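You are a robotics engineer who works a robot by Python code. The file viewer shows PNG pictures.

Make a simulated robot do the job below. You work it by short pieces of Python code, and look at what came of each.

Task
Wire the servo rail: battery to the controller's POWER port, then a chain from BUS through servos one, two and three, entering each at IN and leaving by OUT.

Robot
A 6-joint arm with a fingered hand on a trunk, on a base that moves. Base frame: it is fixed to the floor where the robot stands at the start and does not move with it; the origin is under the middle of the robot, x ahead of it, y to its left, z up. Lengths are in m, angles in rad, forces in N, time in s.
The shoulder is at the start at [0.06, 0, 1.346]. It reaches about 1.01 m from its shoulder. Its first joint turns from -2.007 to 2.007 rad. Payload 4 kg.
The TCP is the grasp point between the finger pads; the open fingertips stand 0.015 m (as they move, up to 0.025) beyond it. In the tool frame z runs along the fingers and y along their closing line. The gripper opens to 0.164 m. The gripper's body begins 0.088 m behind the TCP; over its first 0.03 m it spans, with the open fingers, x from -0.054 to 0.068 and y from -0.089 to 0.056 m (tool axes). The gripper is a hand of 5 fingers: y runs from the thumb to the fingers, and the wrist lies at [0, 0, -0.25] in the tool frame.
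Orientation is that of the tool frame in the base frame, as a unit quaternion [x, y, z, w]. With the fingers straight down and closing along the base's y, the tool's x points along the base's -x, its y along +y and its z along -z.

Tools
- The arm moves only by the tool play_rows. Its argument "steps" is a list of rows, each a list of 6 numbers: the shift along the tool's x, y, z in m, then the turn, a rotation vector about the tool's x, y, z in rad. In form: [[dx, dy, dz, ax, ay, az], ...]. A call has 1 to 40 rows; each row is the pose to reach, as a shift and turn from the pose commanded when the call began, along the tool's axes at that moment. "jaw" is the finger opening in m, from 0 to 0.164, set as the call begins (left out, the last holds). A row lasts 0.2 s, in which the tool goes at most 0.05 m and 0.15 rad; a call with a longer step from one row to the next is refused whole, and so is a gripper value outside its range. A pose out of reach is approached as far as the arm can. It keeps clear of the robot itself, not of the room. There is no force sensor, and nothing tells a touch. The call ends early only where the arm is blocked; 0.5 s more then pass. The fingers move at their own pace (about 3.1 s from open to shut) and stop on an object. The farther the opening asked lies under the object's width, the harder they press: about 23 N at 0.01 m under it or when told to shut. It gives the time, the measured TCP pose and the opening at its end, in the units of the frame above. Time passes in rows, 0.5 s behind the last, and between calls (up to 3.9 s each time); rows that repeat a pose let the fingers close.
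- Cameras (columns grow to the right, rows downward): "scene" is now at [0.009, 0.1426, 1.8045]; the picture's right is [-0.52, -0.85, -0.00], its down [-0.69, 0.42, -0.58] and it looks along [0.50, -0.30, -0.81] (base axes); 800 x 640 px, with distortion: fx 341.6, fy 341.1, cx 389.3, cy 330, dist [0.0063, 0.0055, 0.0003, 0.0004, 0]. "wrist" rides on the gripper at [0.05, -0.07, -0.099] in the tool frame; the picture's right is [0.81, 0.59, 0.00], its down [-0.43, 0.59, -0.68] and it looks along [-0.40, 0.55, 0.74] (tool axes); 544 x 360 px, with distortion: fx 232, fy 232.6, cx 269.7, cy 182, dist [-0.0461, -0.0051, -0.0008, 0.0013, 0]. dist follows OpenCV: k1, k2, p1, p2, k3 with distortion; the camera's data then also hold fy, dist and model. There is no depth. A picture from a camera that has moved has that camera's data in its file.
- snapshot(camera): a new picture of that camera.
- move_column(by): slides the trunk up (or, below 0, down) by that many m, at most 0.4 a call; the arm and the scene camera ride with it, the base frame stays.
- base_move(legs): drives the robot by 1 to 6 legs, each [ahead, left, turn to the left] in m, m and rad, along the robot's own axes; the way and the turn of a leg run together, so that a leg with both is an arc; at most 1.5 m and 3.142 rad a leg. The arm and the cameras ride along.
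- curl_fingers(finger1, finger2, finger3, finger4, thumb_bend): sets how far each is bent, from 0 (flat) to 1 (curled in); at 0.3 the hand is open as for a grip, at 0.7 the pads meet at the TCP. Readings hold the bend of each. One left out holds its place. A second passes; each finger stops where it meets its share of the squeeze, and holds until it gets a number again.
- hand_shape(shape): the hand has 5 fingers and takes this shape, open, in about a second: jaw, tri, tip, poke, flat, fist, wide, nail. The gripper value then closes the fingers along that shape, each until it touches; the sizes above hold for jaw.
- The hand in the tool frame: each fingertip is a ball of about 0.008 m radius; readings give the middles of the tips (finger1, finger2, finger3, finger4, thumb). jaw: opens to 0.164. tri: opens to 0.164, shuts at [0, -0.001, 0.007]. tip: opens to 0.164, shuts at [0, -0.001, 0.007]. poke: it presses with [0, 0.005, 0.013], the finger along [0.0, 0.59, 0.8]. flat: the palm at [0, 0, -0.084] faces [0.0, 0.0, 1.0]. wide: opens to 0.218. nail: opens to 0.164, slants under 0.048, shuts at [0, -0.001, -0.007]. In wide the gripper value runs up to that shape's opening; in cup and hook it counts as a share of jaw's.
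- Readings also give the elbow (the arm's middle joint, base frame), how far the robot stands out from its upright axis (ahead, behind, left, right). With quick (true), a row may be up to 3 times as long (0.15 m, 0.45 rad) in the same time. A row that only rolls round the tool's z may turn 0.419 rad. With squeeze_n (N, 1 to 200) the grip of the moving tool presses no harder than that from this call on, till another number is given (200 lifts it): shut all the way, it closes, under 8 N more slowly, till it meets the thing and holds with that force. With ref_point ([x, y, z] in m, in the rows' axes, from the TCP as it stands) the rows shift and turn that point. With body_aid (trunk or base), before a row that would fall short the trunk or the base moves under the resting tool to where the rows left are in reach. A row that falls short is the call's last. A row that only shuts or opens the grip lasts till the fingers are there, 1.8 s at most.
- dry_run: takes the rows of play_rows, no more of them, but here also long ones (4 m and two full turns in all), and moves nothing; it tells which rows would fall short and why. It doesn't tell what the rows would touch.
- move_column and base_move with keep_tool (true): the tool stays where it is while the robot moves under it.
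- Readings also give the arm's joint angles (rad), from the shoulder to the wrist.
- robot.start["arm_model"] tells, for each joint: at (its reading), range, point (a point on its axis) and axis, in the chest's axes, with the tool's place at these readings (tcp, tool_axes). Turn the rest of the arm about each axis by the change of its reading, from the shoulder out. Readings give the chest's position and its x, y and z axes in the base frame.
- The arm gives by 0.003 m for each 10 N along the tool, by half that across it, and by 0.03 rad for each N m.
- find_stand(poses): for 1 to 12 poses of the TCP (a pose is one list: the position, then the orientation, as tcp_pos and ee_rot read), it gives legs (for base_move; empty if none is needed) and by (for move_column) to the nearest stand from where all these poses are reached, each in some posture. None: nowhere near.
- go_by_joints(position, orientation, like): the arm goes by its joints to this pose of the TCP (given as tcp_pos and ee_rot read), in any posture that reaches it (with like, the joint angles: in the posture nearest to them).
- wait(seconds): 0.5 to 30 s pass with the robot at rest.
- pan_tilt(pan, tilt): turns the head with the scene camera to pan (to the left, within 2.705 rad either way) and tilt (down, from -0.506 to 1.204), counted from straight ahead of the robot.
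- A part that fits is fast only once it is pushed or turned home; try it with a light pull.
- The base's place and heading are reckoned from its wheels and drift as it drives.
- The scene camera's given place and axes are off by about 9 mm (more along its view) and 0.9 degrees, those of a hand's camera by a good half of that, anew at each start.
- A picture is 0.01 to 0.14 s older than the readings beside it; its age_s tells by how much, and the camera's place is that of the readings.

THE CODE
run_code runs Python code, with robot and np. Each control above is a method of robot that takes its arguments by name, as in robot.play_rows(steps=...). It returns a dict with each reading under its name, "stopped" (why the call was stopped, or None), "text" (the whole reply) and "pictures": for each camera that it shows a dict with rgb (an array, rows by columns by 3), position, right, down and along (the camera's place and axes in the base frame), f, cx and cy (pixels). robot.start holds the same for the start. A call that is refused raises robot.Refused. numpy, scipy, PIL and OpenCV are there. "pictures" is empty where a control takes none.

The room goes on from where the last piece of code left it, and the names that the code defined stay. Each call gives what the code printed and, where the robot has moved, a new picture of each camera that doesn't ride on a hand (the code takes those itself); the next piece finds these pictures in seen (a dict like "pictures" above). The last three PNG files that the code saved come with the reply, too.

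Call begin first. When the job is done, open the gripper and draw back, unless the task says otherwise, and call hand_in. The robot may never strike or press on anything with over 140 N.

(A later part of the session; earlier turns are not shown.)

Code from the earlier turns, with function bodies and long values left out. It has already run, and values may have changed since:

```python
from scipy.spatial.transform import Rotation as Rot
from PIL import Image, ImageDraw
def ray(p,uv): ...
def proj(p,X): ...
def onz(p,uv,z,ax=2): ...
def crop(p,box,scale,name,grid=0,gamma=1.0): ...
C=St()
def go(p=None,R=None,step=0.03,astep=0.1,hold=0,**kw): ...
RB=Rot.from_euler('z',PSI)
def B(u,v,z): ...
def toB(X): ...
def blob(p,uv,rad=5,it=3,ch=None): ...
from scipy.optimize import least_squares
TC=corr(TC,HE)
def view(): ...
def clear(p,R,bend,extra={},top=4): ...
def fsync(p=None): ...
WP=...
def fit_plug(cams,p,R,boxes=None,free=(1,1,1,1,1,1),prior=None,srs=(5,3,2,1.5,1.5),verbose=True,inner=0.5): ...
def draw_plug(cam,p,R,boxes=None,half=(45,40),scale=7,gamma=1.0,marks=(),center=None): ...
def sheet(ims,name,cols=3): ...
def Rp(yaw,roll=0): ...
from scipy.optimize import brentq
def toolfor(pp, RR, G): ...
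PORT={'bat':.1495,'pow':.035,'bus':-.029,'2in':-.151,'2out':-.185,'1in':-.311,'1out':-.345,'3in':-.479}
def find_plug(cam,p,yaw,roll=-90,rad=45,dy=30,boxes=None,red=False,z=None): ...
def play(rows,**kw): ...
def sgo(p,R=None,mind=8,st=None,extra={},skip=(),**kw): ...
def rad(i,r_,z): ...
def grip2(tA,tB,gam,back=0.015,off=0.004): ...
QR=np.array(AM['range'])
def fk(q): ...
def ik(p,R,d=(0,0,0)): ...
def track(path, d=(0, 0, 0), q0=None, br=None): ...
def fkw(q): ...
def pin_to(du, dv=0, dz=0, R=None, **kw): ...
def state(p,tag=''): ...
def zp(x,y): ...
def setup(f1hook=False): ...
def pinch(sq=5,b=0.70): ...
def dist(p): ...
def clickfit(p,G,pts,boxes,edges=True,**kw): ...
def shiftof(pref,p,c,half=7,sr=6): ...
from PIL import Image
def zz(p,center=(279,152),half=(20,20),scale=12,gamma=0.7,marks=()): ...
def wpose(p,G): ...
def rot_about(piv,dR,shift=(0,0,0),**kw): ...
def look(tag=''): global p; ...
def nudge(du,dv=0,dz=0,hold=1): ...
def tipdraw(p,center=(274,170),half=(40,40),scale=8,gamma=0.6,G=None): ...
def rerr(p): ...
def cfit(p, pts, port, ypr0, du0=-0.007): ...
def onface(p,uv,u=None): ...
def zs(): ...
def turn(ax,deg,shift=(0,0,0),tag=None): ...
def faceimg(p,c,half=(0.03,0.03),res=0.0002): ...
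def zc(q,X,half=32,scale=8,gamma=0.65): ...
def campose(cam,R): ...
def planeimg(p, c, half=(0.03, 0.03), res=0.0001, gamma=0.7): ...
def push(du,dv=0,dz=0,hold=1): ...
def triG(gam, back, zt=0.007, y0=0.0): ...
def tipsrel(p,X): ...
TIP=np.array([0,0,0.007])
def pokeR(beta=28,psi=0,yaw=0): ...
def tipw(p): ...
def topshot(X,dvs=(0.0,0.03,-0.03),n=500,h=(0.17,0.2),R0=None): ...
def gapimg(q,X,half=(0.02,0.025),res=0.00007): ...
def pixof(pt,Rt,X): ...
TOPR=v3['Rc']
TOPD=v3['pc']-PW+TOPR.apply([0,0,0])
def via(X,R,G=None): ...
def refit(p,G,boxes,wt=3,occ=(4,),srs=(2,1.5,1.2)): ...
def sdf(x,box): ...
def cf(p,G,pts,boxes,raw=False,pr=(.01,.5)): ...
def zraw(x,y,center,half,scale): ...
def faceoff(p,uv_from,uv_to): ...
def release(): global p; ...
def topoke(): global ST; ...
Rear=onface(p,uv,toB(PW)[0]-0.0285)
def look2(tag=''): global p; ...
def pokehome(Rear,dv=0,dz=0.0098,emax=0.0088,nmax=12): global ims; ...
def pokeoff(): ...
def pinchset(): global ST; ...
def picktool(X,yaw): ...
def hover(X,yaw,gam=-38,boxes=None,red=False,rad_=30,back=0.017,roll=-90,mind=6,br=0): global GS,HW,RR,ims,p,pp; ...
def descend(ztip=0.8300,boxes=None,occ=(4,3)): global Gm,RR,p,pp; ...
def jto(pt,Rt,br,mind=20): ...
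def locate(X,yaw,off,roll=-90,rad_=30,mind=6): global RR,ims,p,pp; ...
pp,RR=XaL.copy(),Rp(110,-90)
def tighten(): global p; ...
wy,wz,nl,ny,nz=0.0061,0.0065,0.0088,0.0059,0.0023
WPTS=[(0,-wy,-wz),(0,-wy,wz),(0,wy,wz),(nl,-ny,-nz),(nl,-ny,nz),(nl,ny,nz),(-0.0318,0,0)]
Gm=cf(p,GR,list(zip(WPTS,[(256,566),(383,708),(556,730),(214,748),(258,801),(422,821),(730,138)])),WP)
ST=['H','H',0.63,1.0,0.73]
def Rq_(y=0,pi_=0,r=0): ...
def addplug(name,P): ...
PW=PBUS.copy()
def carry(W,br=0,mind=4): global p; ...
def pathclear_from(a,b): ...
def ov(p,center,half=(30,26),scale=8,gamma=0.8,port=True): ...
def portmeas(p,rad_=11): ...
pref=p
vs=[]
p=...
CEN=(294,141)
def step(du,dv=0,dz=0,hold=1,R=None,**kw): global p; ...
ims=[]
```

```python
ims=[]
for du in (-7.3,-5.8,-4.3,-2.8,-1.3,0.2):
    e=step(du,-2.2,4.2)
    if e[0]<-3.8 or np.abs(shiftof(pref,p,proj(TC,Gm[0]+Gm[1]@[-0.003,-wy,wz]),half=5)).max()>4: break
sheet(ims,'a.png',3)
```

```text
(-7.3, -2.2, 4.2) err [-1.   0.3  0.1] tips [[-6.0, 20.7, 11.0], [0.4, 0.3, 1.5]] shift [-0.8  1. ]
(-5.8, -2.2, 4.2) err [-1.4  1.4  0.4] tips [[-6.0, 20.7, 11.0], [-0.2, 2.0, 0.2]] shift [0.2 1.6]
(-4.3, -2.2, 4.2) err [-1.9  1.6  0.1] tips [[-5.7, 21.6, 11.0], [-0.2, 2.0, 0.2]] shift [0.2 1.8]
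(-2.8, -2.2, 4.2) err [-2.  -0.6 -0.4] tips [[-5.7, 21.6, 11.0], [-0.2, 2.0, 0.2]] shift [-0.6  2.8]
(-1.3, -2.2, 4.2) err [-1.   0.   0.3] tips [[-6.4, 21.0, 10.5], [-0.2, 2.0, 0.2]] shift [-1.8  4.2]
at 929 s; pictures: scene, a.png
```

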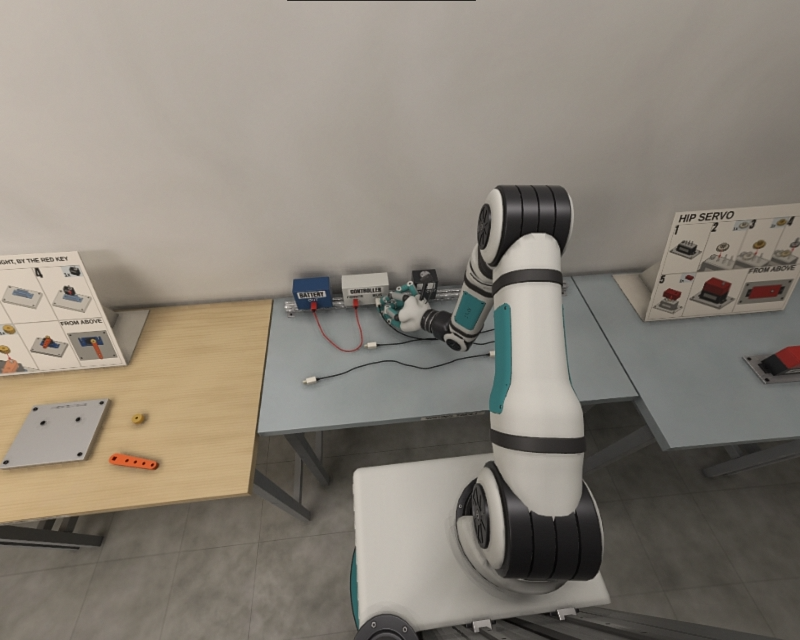

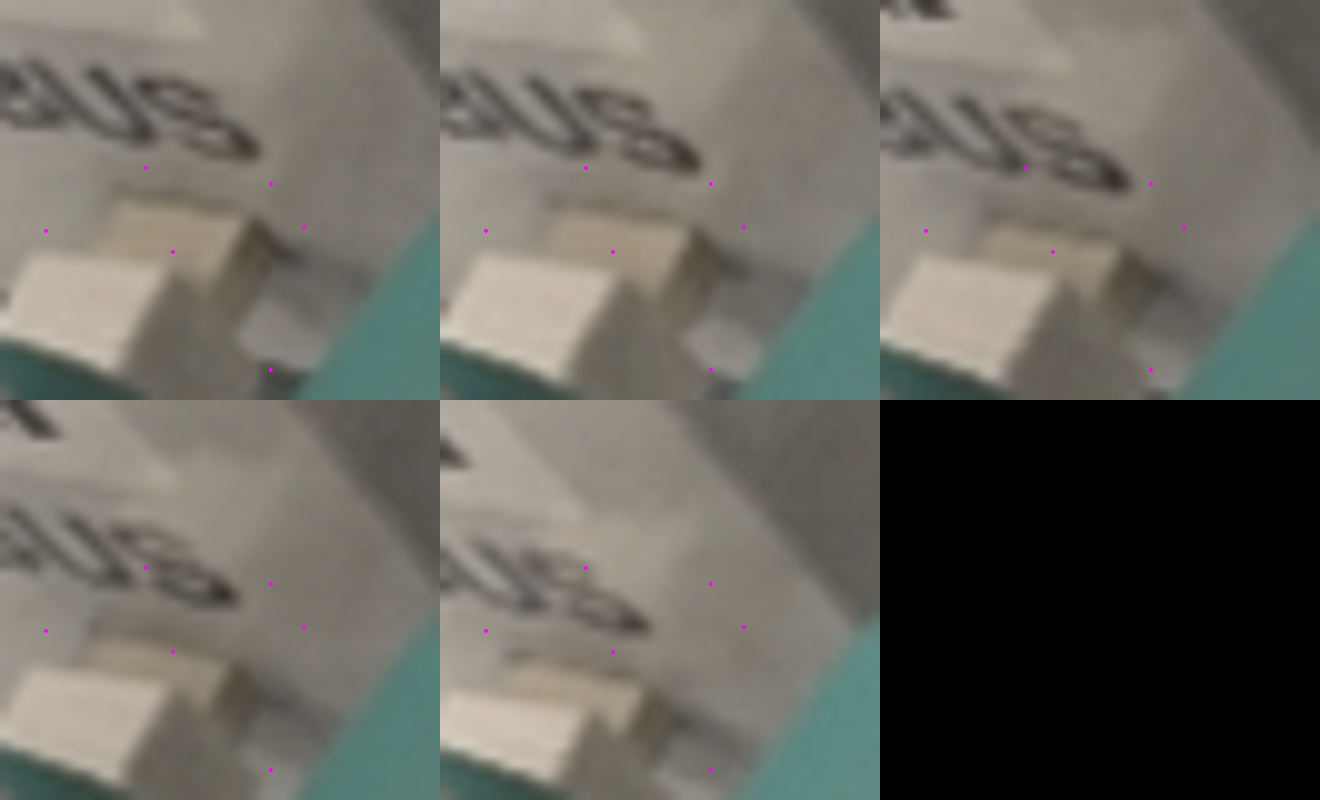

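```python
ims=[]; pref=p
step(0.4,-2.2,4.2); step(2.0,-2.2,4.2); e=step(0.5,-2.2,4.2)
def release(f3=0.6,th=0.6):
    global p
    play([(C.p,C.R)],squeeze_n=12); C.r=robot.curl_fingers(finger3=f3,thumb_bend=th); C.r=robot.wait(seconds=0.6); p=view(); print(C.r['bend'])
    ims.append(ov(p,(282,158),(44,40),5,port=False))
print(clear(C.p,C.R,['H','H',0.58,1.0,0.58]))
release(0.58,0.58); sheet(ims,'a.png',2)
```

```text
(0.4, -2.2, 4.2) err [-1.5  0.1 -0.5] tips [[-6.4, 21.0, 10.5], [-1.0, 3.3, -0.8]] shift [0.2 1.6]
(2.0, -2.2, 4.2) err [-0.8  0.3 -1.9] tips [[-7.8, 13.0, 8.7], [-0.5, -10.4, 5.7]] shift [ 1.6 -0.8]
(0.5, -2.2, 4.2) err [ 0.7  0.5 -0.4] tips [[-7.2, 17.3, 10.7], [-0.2, 0.0, 1.5]] shift [0.  0.2]
[(1.9, 'finger1.0', 's2'), (2.6, 'thumb_bend.2', 'ctl'), (6.8, 'finger2.0', 'bench'), (16.4, 'finger3.0', 'bench')]
[0.75, 0.75, 0.58, 1.0, 0.56]
at 934 s; pictures: scene, a.png
```

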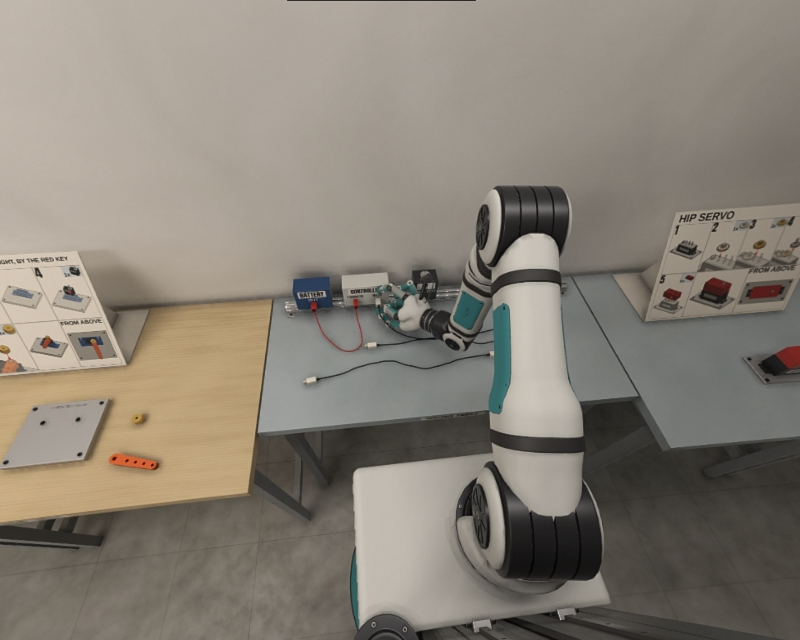

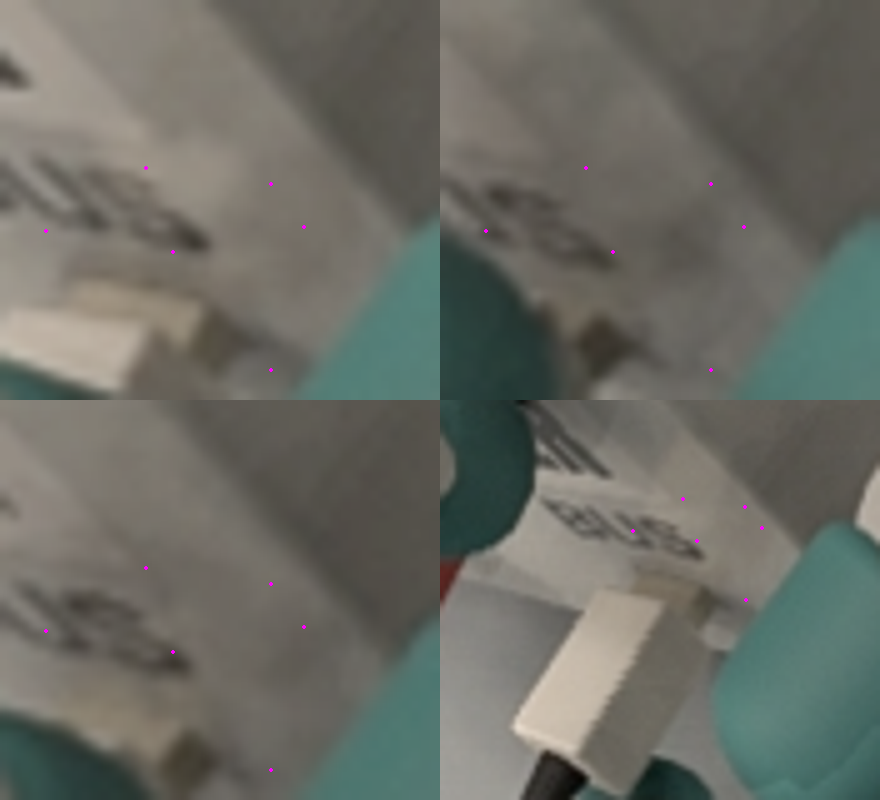

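```python
def slideoff():
    global ST,p
    ST=['H','H',0.58,1.0,0.58]
    go(C.p+B(-0.008,-0.006,0.002),step=0.005); go(C.p+B(-0.012,-0.028,0.005),step=0.01); p=view(); ims.append(np.array(Image.fromarray(p['rgb'])))
    sgo(C.p+B(-0.02,-0.01,0.03),step=0.015,mind=3); sgo(C.p+B(-0.03,0,0.06)); p=view(); ims.append(np.array(Image.fromarray(p['rgb'])))
ims=[]; slideoff(); sheet(ims,'a.png',2)
```

```text
at 938 s; pictures: scene, a.png
```

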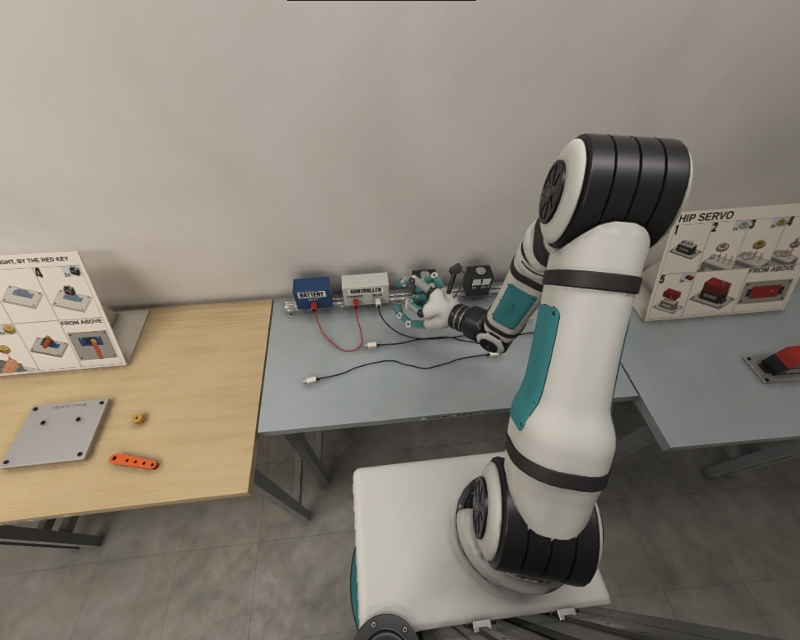

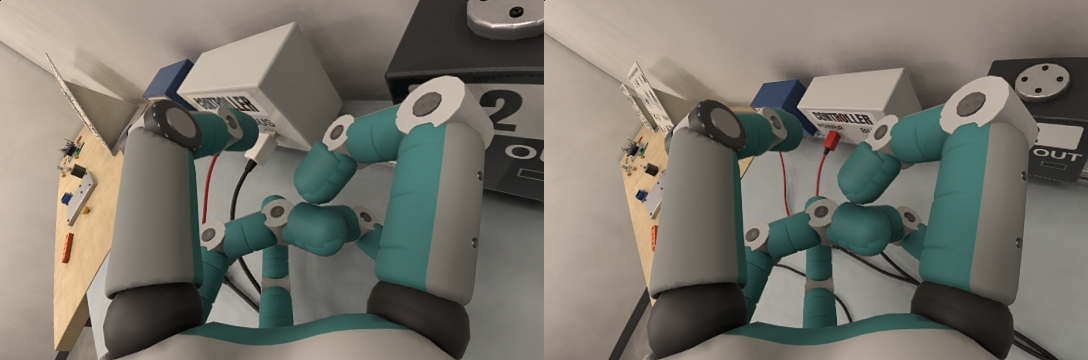

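```python
def pokeprep(P,br=1,beta=33,psi=0,yaw=0):
    global p,Rear
    if ST[4]!='P': topoke()
    X0=P+B(-0.005,0,0); Rt=pokeR(beta,psi,yaw); pt=X0+B(-0.032,0,0.010)-Rt.apply(TIP)
    print(clear(pt+B(0.006,0,0),Rt,ST))
    jto(pt+B(-0.03,0,0.08),Rt,br); sgo(pt+B(-0.012,0,0.013),Rt,hold=2,squeeze_n=200); p=view()
    X,R=fit_plug([p],X0,Rp(0,0),boxes=WP[:1],free=(0,1,1,0,0,0),verbose=False,srs=(5,3,2,1.5),prior=[.001,.003,.003,.15,.15,.15])
    Rear=X+B(-0.024,0,0); print('fit',(toB(X-P)*1e3).round(1),'centre px',np.round(proj(p,X+R.apply([-0.008,0,0]))))
    Image.fromarray(draw_plug(p,X,R,boxes=WP[:1],scale=7,gamma=0.8,half=(36,32))).save('a.png')
pokeprep(PW+B(0,-0.0005,0.001))
```

```text
[(22.7, 'thumb_bend.2', 'ctl'), (25.1, 'finger1.1', 'p_pow'), (28.0, 'finger2.1', 'ctl'), (28.0, 'finger3.1', 'ctl')]
rows 35 clearance (24.3, 'thumb_bend.2', 'bench')
[-0.384, 0.428, 0.0, 2.37, 0.515, -0.684, -0.195]
fit [-5.1  1.2 -0.4] centre px [277. 132.]
at 957 s; pictures: scene, a.png
```

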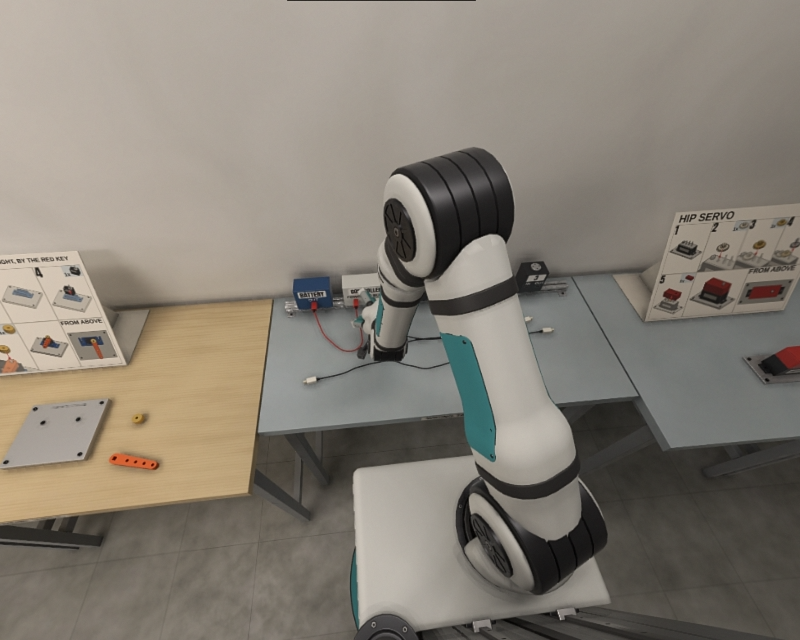

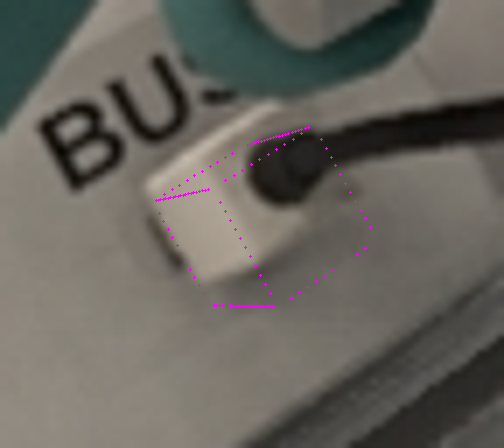

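```python
Rear=onface(p,zraw(283,172,(277,132),(36,32),7),toB(PW)[0]-0.029); print(toB(Rear-PW)*1e3)
pokehome(Rear,dv=0,dz=0.0088)
```

```text
[-29.      -0.2402   4.8895]
at err [-1.5 -0.  -1.6] tip [-41.   -0.5  12.5]
(4, 0, 0) err [-1.4  0.9 -1.9] tip [-37.8   0.8  11.6]
(2.0, 0, 0) err [-3.6  1.  -1.6] tip [-37.4   0.1  12. ]
(2.0, 0, 0) err [-5.2  0.9 -2.5] tip [-36.9   0.7  11.5]
(2.0, 0, 0) err [-5.8  1.2 -2.2] tip [-35.6   0.6  12.4]
(1.6, 0, 0) err [-4.8  0.5 -0.9] tip [-32.6  -0.1  13.8]
(1.6, 0, 0) err [-4.7  0.7 -2.2] tip [-31.7   0.9  11.8]
(1.6, 0, 0) err [-6.5  1.  -1.3] tip [-31.7  -0.2  13.2]
(1.6, 0, 0) err [-7.8  1.4 -2.3] tip [-30.9   2.1  13.1]
(1.6, 0, 0) err [-9.3  1.5 -1.2] tip [-31.    1.4  12.2]
at 964 s; pictures: scene, a.png
```

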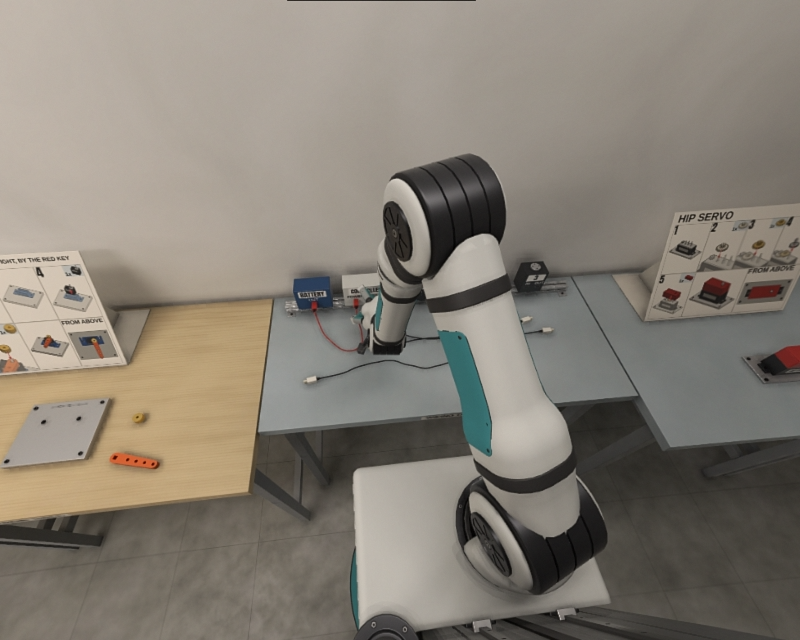

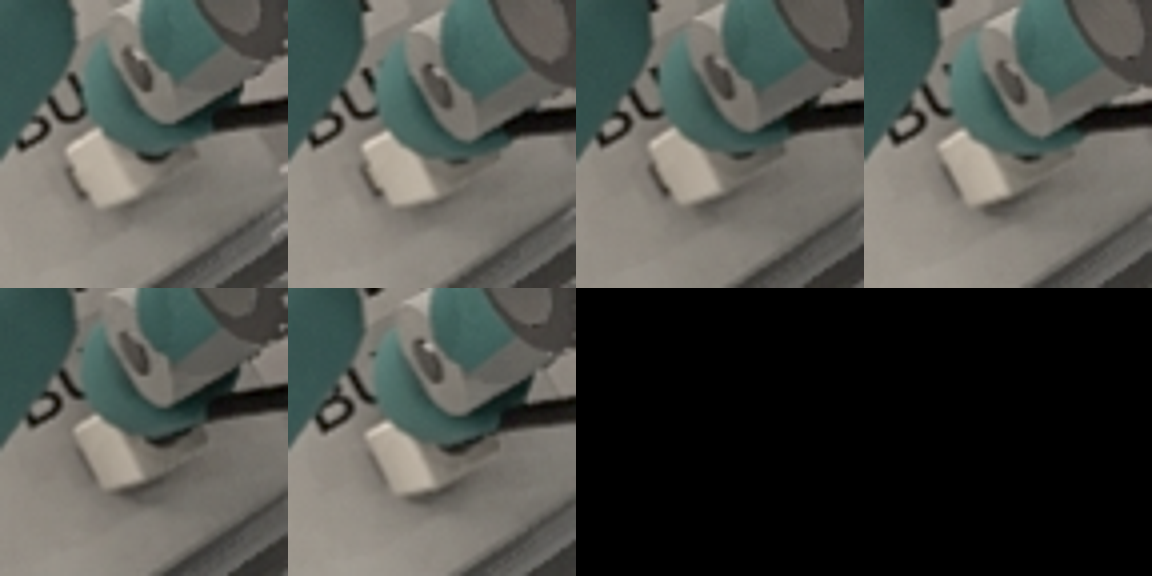

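```python
pokeoff(); PBUS=PW+B(0,0,0.002); addplug('bus',PBUS)
def topcheck(P,name='a.png'):
    sgo(P+TOPD,TOPR,hold=2); v=view(); sheet([gapimg(v,P,res=0.0001)],name,1); return v
v6=topcheck(PBUS)
print(track([(C.p,C.R),(B(0.66,-0.30,1.03),TOPR)],br=1))
sgo(B(0.70,-0.12,1.03)); sgo(B(0.70,-0.38,1.03),hold=2); v7=view()
Image.fromarray(v7['rgb']).resize((1088,720),Image.LANCZOS).save('w.png')
```

```text
start [-0.13  0.5   0.    1.95  2.06 -0.19 -0.64] end [ 0.35  0.    0.    2.44  4.08 -0.14 -3.04] margins [ 1.6   0.32  0.12 -1.22  1.22 -0.04] min|q6| 0.04
Traceback (most recent call last):
  File "code190", line 6, in <module>
    sgo(B(0.70,-0.12,1.03)); sgo(B(0.70,-0.38,1.03),hold=2); v7=view()
                             ~~~^^^^^^^^^^^^^^^^^^^^^^^^^^^
  File "code53", line 15, in sgo
    t=robot.dry_run(steps=rel(rows[:40]))['text']; assert 'every row is in reach' in t,t
                                                          ^^^^^^^^^^^^^^^^^^^^^^^^^^^^
AssertionError: would fall short: row 5, 6, 7, 8, 9 (row 5: joint 4 at its end (1 is at the shoulder); short by 0.012 m and 0.017 rad; another posture of the arm reaches the last pose; with body_aid the robot looks for a place from which the rows are in reach)
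fingertips at the last pose, as now bent (base frame): [[0.662, -0.425, 1.067], [0.655, -0.456, 1.068], [0.629, -0.462, 1.05], [0.62, -0.433, 1.039], [0.662, -0.443, 1.024]]
at 973 s; pictures: scene, a.png
```

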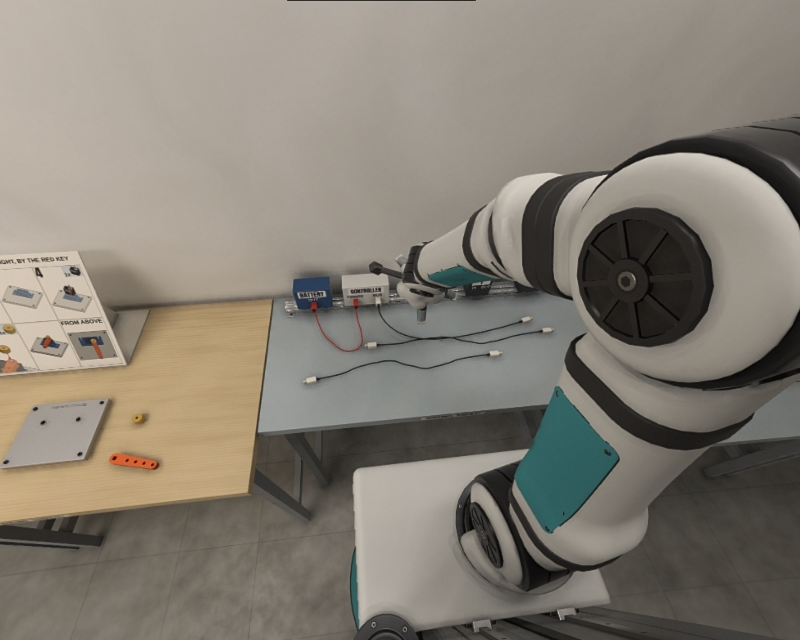

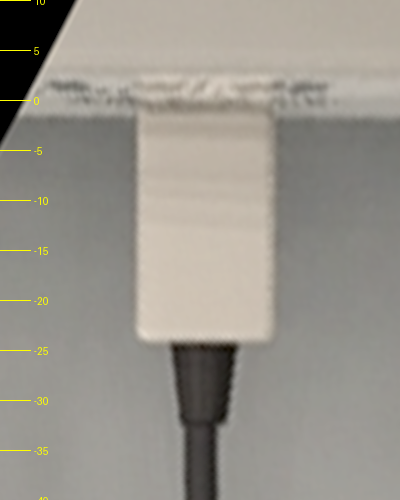

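```python
pt,Rt=via(B(0.74,0.10,0.98),Rp(0,-70)); print(track([(C.p,C.R),(pt,Rt)],br=1)); sgo(pt,Rt)
s=robot.snapshot(camera='scene')['pictures']['scene']
crop(s,(340,250,600,400),5,'a.png',grid=10); crop(s,(330,380,800,640),2.5,'b.png',grid=20,gamma=0.7)
```

```text
start [-0.18  0.07  0.    2.36  2.09 -0.23 -0.63] end [-0.63  0.38  0.    2.27  0.81 -0.51  1.07] margins [1.33 0.38 0.19 0.77 0.9  1.93] min|q6| 0.22
at 975 s; pictures: scene, a.png, b.png
```

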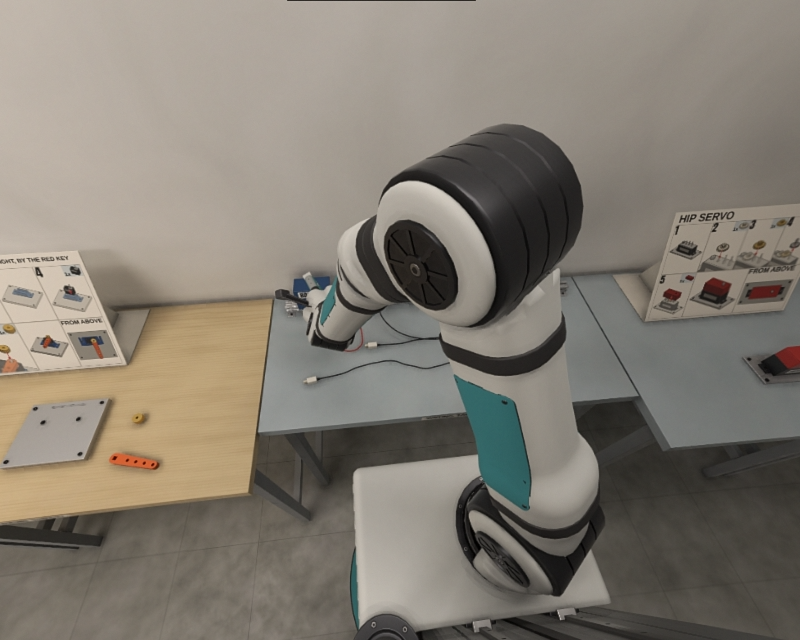

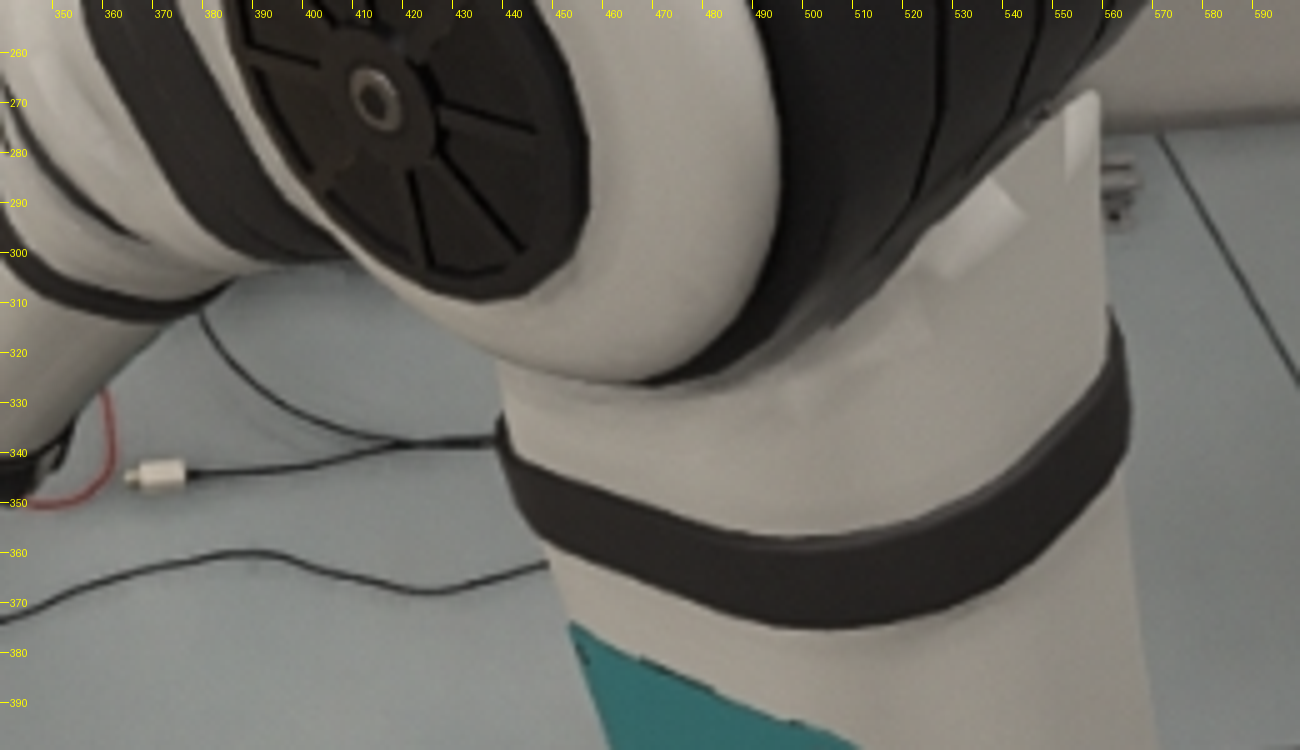

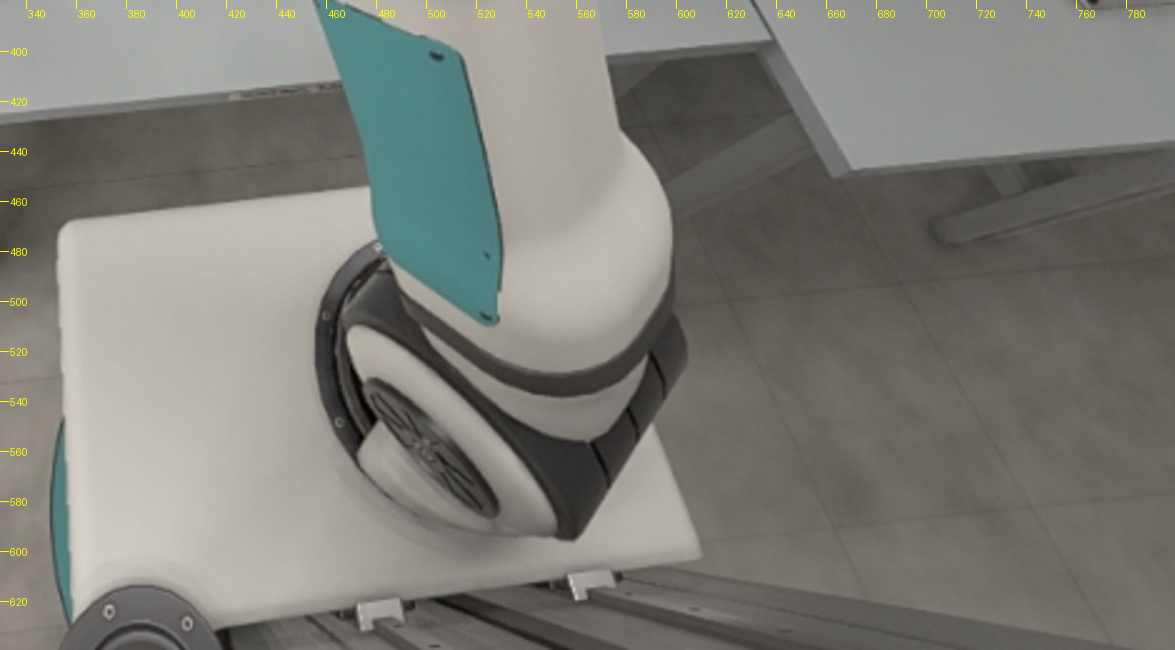

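```python
for nm,uv,z in [('R table corner',(668,448),0.82),('bench corner',(638,397),0.82),('R leg far',(706,473),0.0),('L leg of R table?',(598,465),0.15),('L leg top',(650,432),0.45),('L table corner',(250,493),0.82),('L table foot',(307,517),0),('bench L foot',(323,483),0),('aR',(530,319),0.827),('aR rear',(521,322),0.827),('bR',(551,330),0.827),('bR rear',(541,331),0.827),('cR',(499,353),0.827),('chest FL',(355,470),0.95),('chest RB',(610,603),0.95),('wheel',(350,580),0.3)]:
    print(nm,toB(onz(s,uv,z)).round(3))
GW=Gm
for dvb in (0,-0.1,-0.2,-0.3):
    print('base shift',dvb)
    for n in ('1in','1out','2in','3in'):
        pi=toolfor(B(0.812,PORT[n],0.872),Rq_(0,5,-2),GW); print('  ',n,ik(*pi,d=(0,dvb,0))[0].round(2))
    for n,X,yw in (('aR',B(0.73,-0.46,0.827),-75),('bR',B(0.685,-0.505,0.827),-90),('cR',B(0.635,-0.34,0.827),-90),('bL',B(0.685,0.011,0.827),89),('cL',B(0.593,0.175,0.827),100)):
        DY=0; sol=ik(*picktool(X,yw),d=(0,dvb,0)); print('  ',n,[q.round(2)[3:].tolist() for q in sol])
```

```text
R table corner [ 0.344 -0.65   0.82 ]
bench corner [ 0.472 -0.648  0.82 ]
R leg far [ 0.408 -1.431  0.   ]
L leg of R table? [ 0.453 -0.88   0.15 ]
L leg top [ 0.484 -0.926  0.45 ]
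L table corner [0.338 0.299 0.82 ]
L table foot [0.396 0.337 0.   ]
bench L foot [0.523 0.272 0.   ]
aR [ 0.735 -0.456  0.827]
aR rear [ 0.727 -0.427  0.827]
bR [ 0.69  -0.503  0.827]
bR rear [ 0.69  -0.473  0.827]
cR [ 0.629 -0.333  0.827]
chest FL [0.331 0.063 0.95 ]
chest RB [ 0.102 -0.319  0.95 ]
wheel [0.167 0.136 0.3  ]
base shift 0
   1in [0.68 1.09 0.   1.63 1.57 1.32 0.44]
   1out [0.73 1.13 0.   1.55 1.52 1.34 0.49]
   2in [0.4  1.   0.   1.92 1.9  1.26 0.24]
   3in [0.89 1.32 0.   1.1  1.35 1.46 0.74]
   aR [[1.81, -1.55, 0.84, -2.58], [1.81, 1.59, -0.84, 0.56]]
   bR [[1.74, -1.36, 0.92, -2.63], [1.74, 1.78, -0.92, 0.51]]
   cR [[1.95, -1.17, 1.0, -2.43], [1.95, 1.97, -1.0, 0.71]]
   bL [[1.98, 1.37, 0.94, -1.69], [1.98, -1.77, -0.94, 1.45]]
   cL [[2.08, 1.62, 0.88, -1.77], [2.08, -1.53, -0.88, 1.37]]
base shift -0.1
   1in [0.52 1.02 0.   1.83 1.77 1.28 0.3 ]
   1out [0.58 1.04 0.   1.77 1.7  1.29 0.35]
   2in [0.18 0.97 0.   2.   2.14 1.25 0.16]
   3in [0.77 1.16 0.   1.46 1.47 1.37 0.55]
   aR [[1.83, -1.39, 0.92, -2.56], [1.83, 1.76, -0.92, 0.59]]
   bR [[1.79, -1.22, 0.99, -2.56], [1.79, 1.92, -0.99, 0.58]]
   cR [[1.89, -0.97, 1.08, -2.43], [1.89, 2.17, -1.08, 0.71]]
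   bL [[1.97, 1.58, 0.87, -1.67], [1.97, -1.56, -0.87, 1.47]]
   cL [[1.96, 1.75, 0.82, -1.67], [1.96, -1.39, -0.82, 1.47]]
base shift -0.2
   1in [0.31 0.98 0.   1.96 2.   1.26 0.2 ]
   1out [0.39 0.99 0.   1.92 1.91 1.26 0.23]
   2in [-0.06  0.97  0.    2.02  2.39  1.23  0.12]
   3in [0.63 1.07 0.   1.71 1.63 1.3  0.39]
   aR [[1.79, -1.2, 1.0, -2.56], [1.79, 1.94, -1.0, 0.58]]
   bR [[1.77, -1.06, 1.07, -2.54], [1.77, 2.08, -1.07, 0.61]]
   cR [[1.76, -0.79, 1.19, -2.45], [1.76, 2.36, -1.19, 0.69]]
   bL [[1.89, 1.74, 0.8, -1.62], [1.89, -1.4, -0.8, 1.52]]
   cL [[1.77, 1.81, 0.73, -1.53], [1.77, -1.33, -0.73, 1.61]]
base shift -0.3
   1in [0.08 0.97 0.   2.02 2.24 1.25 0.14]
   1out [0.16 0.97 0.   2.01 2.16 1.25 0.15]
   2in [-0.3   0.98  0.    1.97  2.63  1.17  0.11]
   3in [0.46 1.01 0.   1.88 1.84 1.27 0.27]
   aR [[1.67, -1.02, 1.11, -2.59], [1.67, 2.12, -1.11, 0.55]]
   bR [[1.69, -0.89, 1.17, -2.53], [1.69, 2.25, -1.17, 0.61]]
   cR [[1.56, -0.64, 1.32, -2.47], [1.56, 2.5, -1.32, 0.67]]
   bL [[1.75, 1.83, 0.71, -1.51], [1.75, -1.31, -0.71, 1.63]]
   cL [[1.51, 1.76, 0.63, -1.32], [1.51, -1.38, -0.63, 1.83]]
at 975 s; pictures: none, as the robot has not moved
```

```python
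pinchset()
XaR=B(0.735,-0.466,0.8266)
GS=grip2(rad(2,0.019,0.0075),np.array([0,-0.0095,0.005]),-38,back=0.017,off=0.003)
for DY in (0,8,15):
    pk=picktool(XaR,-75); print(DY,clear(*pk,ST,top=6)[2:],[q.round(2).tolist() for q in ik(*pk)])
DY=8; pk=picktool(XaR,-75)
P1=B(0.8158,-0.311,0.872)
path=[pk]+[toolfor(X,R,GW) for X,R in [(B(0.70,-0.44,0.88),Rq_(-45,0,-100)),(B(0.71,-0.37,0.90),Rq_(-15,5,-60)),(B(0.74,-0.32,0.89),Rq_(0,8,-20)),(P1+B(-0.004,0,0),Rq_(0,5,-2))]]
for br in (0,1): print(br,track(path,br=br))
print(clear(*path[-1],['H','H',0.63,1.0,0.73]))
```

```text
t 984.8 bend [0.75, 0.75, 0.6, 1.0, 0.69] tips [[0.0259, -0.0086, -0.0321], [0.0158, 0.0214, -0.032], [-0.0168, 0.023, 0.0059], [0.0195, 0.0069, -0.0461], [-0.0005, -0.009, 0.0048]]
0 [(0.3, 'finger3.2', 'bench'), (6.8, 'finger4.0', 'bench'), (28.1, 'palm', 'bench'), (29.9, 'finger1.0', 's3')] [[0.18, 0.94, 0.0, 1.78, -1.54, 0.85, -2.61], [0.18, 0.94, 0.0, 1.78, 1.6, -0.85, 0.54]]
8 [(0.3, 'finger3.2', 'bench'), (6.8, 'finger4.0', 'bench'), (28.1, 'palm', 'bench'), (37.2, 'finger1.0', 's3')] [[0.2, 0.91, 0.0, 1.87, -1.74, 0.79, -2.52], [0.2, 0.91, 0.0, 1.87, 1.4, -0.79, 0.62]]
15 [(5.3, 'cam', 's1'), (6.8, 'finger4.0', 'bench'), (28.1, 'palm', 'bench'), (41.5, 'finger1.2', 'bench')] [[0.22, 0.88, 0.0, 1.94, -1.94, 0.75, -2.44], [0.22, 0.88, 0.0, 1.94, 1.2, -0.75, 0.7]]
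0 start [ 0.2   0.91  0.    1.87 -1.74  0.79 -2.52] end [ 0.68  1.09  0.    1.64 -4.71  1.32  0.44] margins [ 1.22  0.77  0.25 -1.97  0.09  0.48] min|q6| 0.32
1 start [ 0.2   0.91  0.    1.87  1.4  -0.79  0.62] end [ 0.68  1.09  0.    1.64 -1.57 -1.32  3.58] margins [ 1.22  0.77  0.25  1.17  0.09 -0.58] min|q6| 0.32
[(2.0, 'finger1.1', 's1'), (5.6, 'finger2.0', 'bench'), (15.5, 'thumb_bend.2', 's1'), (20.1, 'finger3.0', 'bench')]
at 985 s; pictures: scene
```

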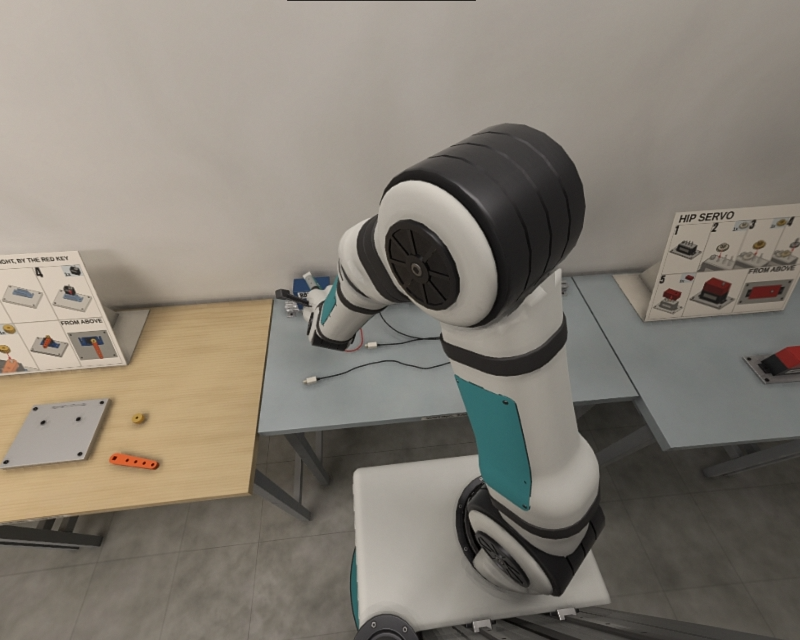

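```python
def solve_arm(X,qw,q0,G):
    def f(x):
        p_,R_=fkw(np.array([x[0],x[1],0,x[2],*qw])); return p_+R_.apply(G[0])-X
    x=least_squares(f,q0[[0,1,3]]).x; return np.array([x[0],x[1],0,x[2],*qw])
def wpath(q0,q1,Xs,G,n=24):
    # wrist joints run linearly, the plug runs through the points Xs
    Xs=np.array(Xs); s=np.linspace(0,1,len(Xs)); qs=[]; q=np.array(q0,float)
    for t in np.linspace(0,1,n+1)[1:]:
        X=np.array([np.interp(t,s,Xs[:,k]) for k in range(3)]); q=solve_arm(X,q0[4:]+(q1[4:]-q0[4:])*t,q,G); qs.append(q)
    return np.array(qs)
def wreport(qs,G,st=None):
    print('margins',np.minimum(qs-QR[:,0],QR[:,1]-qs).min(0)[[0,1,3,4,5,6]].round(2),'clear',min(clear(*fkw(q),st or ST,top=1)[0] for q in qs))
    print([(RB.inv()*fkw(q)[1]*Rot.from_matrix(G[1])).as_euler('ZYX',degrees=True).round().tolist() for q in qs[::4]])
GS=grip2(rad(2,0.019,0.0075),np.array([0,-0.0095,0.005]),-38,back=0.014,off=0.003)
DY=18; pk=picktool(XaR,-75); print(clear(*pk,ST,top=6))
q0=ik(pk[0]+B(-0.02,0,0.04),pk[1])[1]; pe=toolfor(P1+B(-0.05,0,0.012),Rq_(0,6,-5),GW); q1=ik(*pe)[0]
p0=fkw(q0); qs=wpath(q0,q1,[p0[0]+p0[1].apply(GW[0]),B(0.73,-0.40,0.89),B(0.75,-0.35,0.895),P1+B(-0.05,0,0.012)],GW); wreport(qs,GW,['H','H',0.63,1.0,0.73])
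```

```text
[(-1.1, 'thumb_bend.2', 'bench'), (0.3, 'finger3.2', 'bench'), (6.8, 'finger4.0', 'bench'), (9.9, 'cam', 's1'), (28.1, 'palm', 'bench'), (41.5, 'finger1.2', 'bench')]
margins [1.22 0.8  0.42 1.34 0.12 2.32] clear (22.6, 'finger2.0', 'bench')
[[-39.0, 1.0, -102.0], [-35.0, 10.0, -88.0], [-29.0, 16.0, -72.0], [-21.0, 19.0, -55.0], [-12.0, 18.0, -36.0], [-4.0, 13.0, -18.0]]
at 985 s; pictures: none, as the robot has not moved
```

```python
play([(C.p,C.R)],squeeze_n=12)
def hover(X,yaw,gam=-38,back=0.017,br=0,rad_=35,bk=0.036,mind=6,roll=-90):
    global GS,pp,RR,ims,HW,p
    HW=0.0065; tB=np.array(C.r['fingertips'][4]); tB[0]=0
    rA=brentq(lambda r_:np.linalg.norm(rad(2,r_,0.0075)-tB)-(2*HW+0.0145),0.005,0.04)
    GS=grip2(rad(2,rA,0.0075),tB,gam,back=back,off=0.003); print('eps %.1f rA %.4f'%(np.degrees(np.arcsin(-GS[1][2,2])),rA))
    pt,Rt=picktool(X,yaw); f=Rp(yaw+DY,-90).apply([1,0,0]); sd=Rp(yaw+DY,-90).apply([0,0,1])
    if np.linalg.norm((pt-C.p)[:2])>0.08 or (Rt*C.R.inv()).magnitude()>0.3: jto(pt-f*bk+[0,0,0.09],Rt,br)
    sgo(pt-f*bk+[0,0,0.022],Rt,hold=2,mind=mind); p=view(); fsync(p)
    Image.fromarray(p['rgb']).resize((1088,720),Image.LANCZOS).save('w.png')
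    try: pp,RR=find_plug(p,X,yaw,roll=roll,rad=rad_,boxes=WP)
    finally: ims=[draw_plug(p,pp,RR,boxes=WP,scale=6)]; sheet(ims,'a.png',1)
pp,RR=XaR,Rp(-75,-90)
hover(XaR,-75,back=0.014,br=1)
```

```text
eps 5.6 rA 0.0196
rows 24 clearance (27.9, 'thumb_bend.2', 's2')
[0.176, 0.6, 0.0, 2.133, 1.293, -0.733, 0.56]
fit n 35 rms px 0.41 sd [ 0.3356  0.6713 11.7021]
score 0.53
plug at [ 0.7205 -0.4764  0.8266] yaw,pitch,roll [-107.1   -0.   -90. ]
Traceback (most recent call last):
  File "code195", line 14, in <module>
    hover(XaR,-75,back=0.014,br=1)
    ~~~~~^^^^^^^^^^^^^^^^^^^^^^^^^
  File "code195", line 11, in hover
    try: pp,RR=find_plug(p,X,yaw,roll=roll,rad=rad_,boxes=WP)
               ~~~~~~~~~^^^^^^^^^^^^^^^^^^^^^^^^^^^^^^^^^^^^^
  File "code42", line 27, in find_plug
    print('score %.2f'%best[0]); show(pp,RR); assert best[0]>0.55,'plug not found'
                                                     ^^^^^^^^^^^^
AssertionError: plug not found
at 993 s; pictures: scene, w.png, a.png
```

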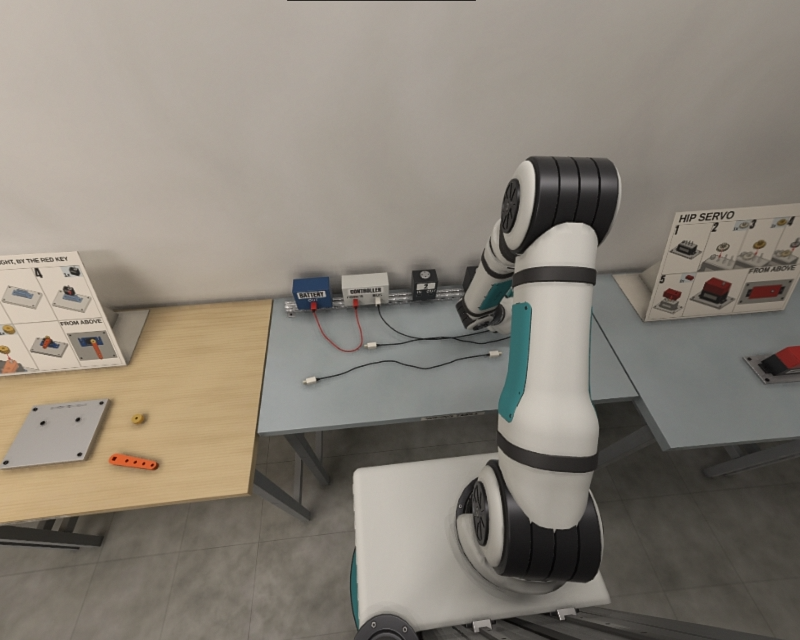

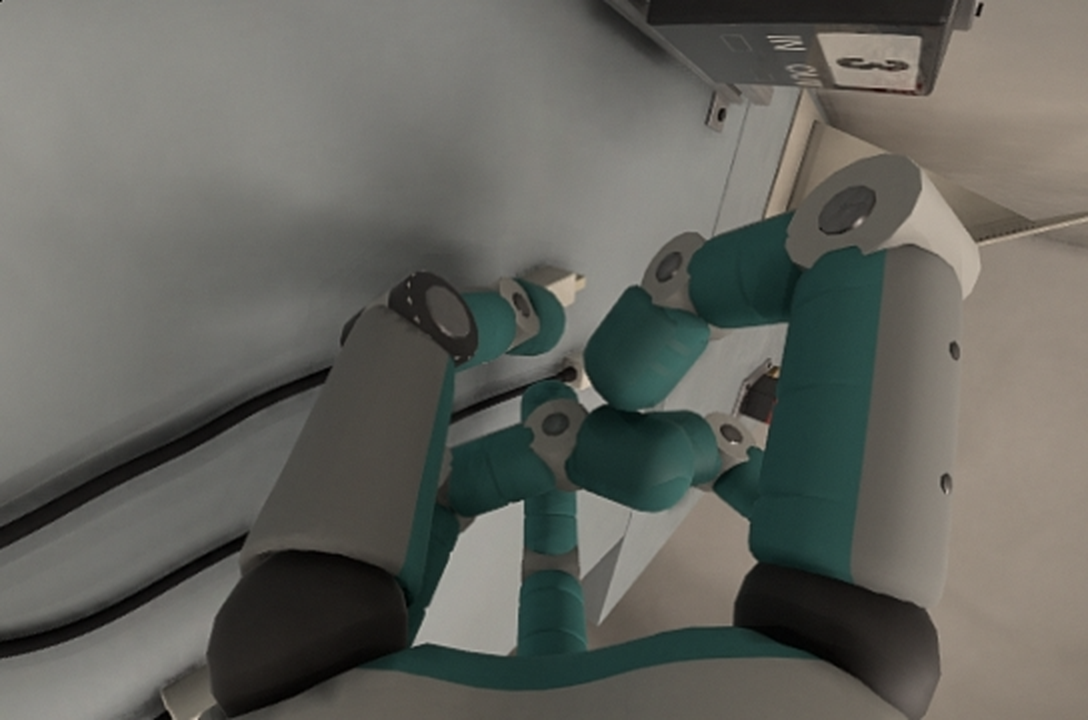

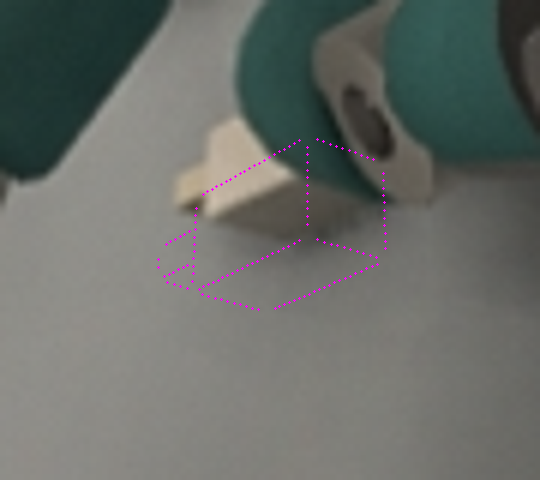

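```python
def relocate(X,yaw,shift,roll=-90,rad_=14):
    global p,pp,RR,ims
    sgo(C.p+shift,hold=2,mind=6); p=view(); fsync(p); pp,RR=X,Rp(yaw,roll)
    try: pp,RR=find_plug(p,X,yaw,roll=roll,rad=rad_,boxes=WP)
    finally: ims=[draw_plug(p,pp,RR,boxes=WP,scale=7)]; sheet(ims,'a.png',1)
relocate(B(0.721,-0.474,0.8266),-78,B(-0.028,-0.004,-0.003))
```

```text
fit n 102 rms px 0.28 sd [0.0885 0.1781 7.2154]
score 0.73
plug at [ 0.7266 -0.464   0.8266] yaw,pitch,roll [-77.6   0.  -90. ]
at 993 s; pictures: scene, a.png
```

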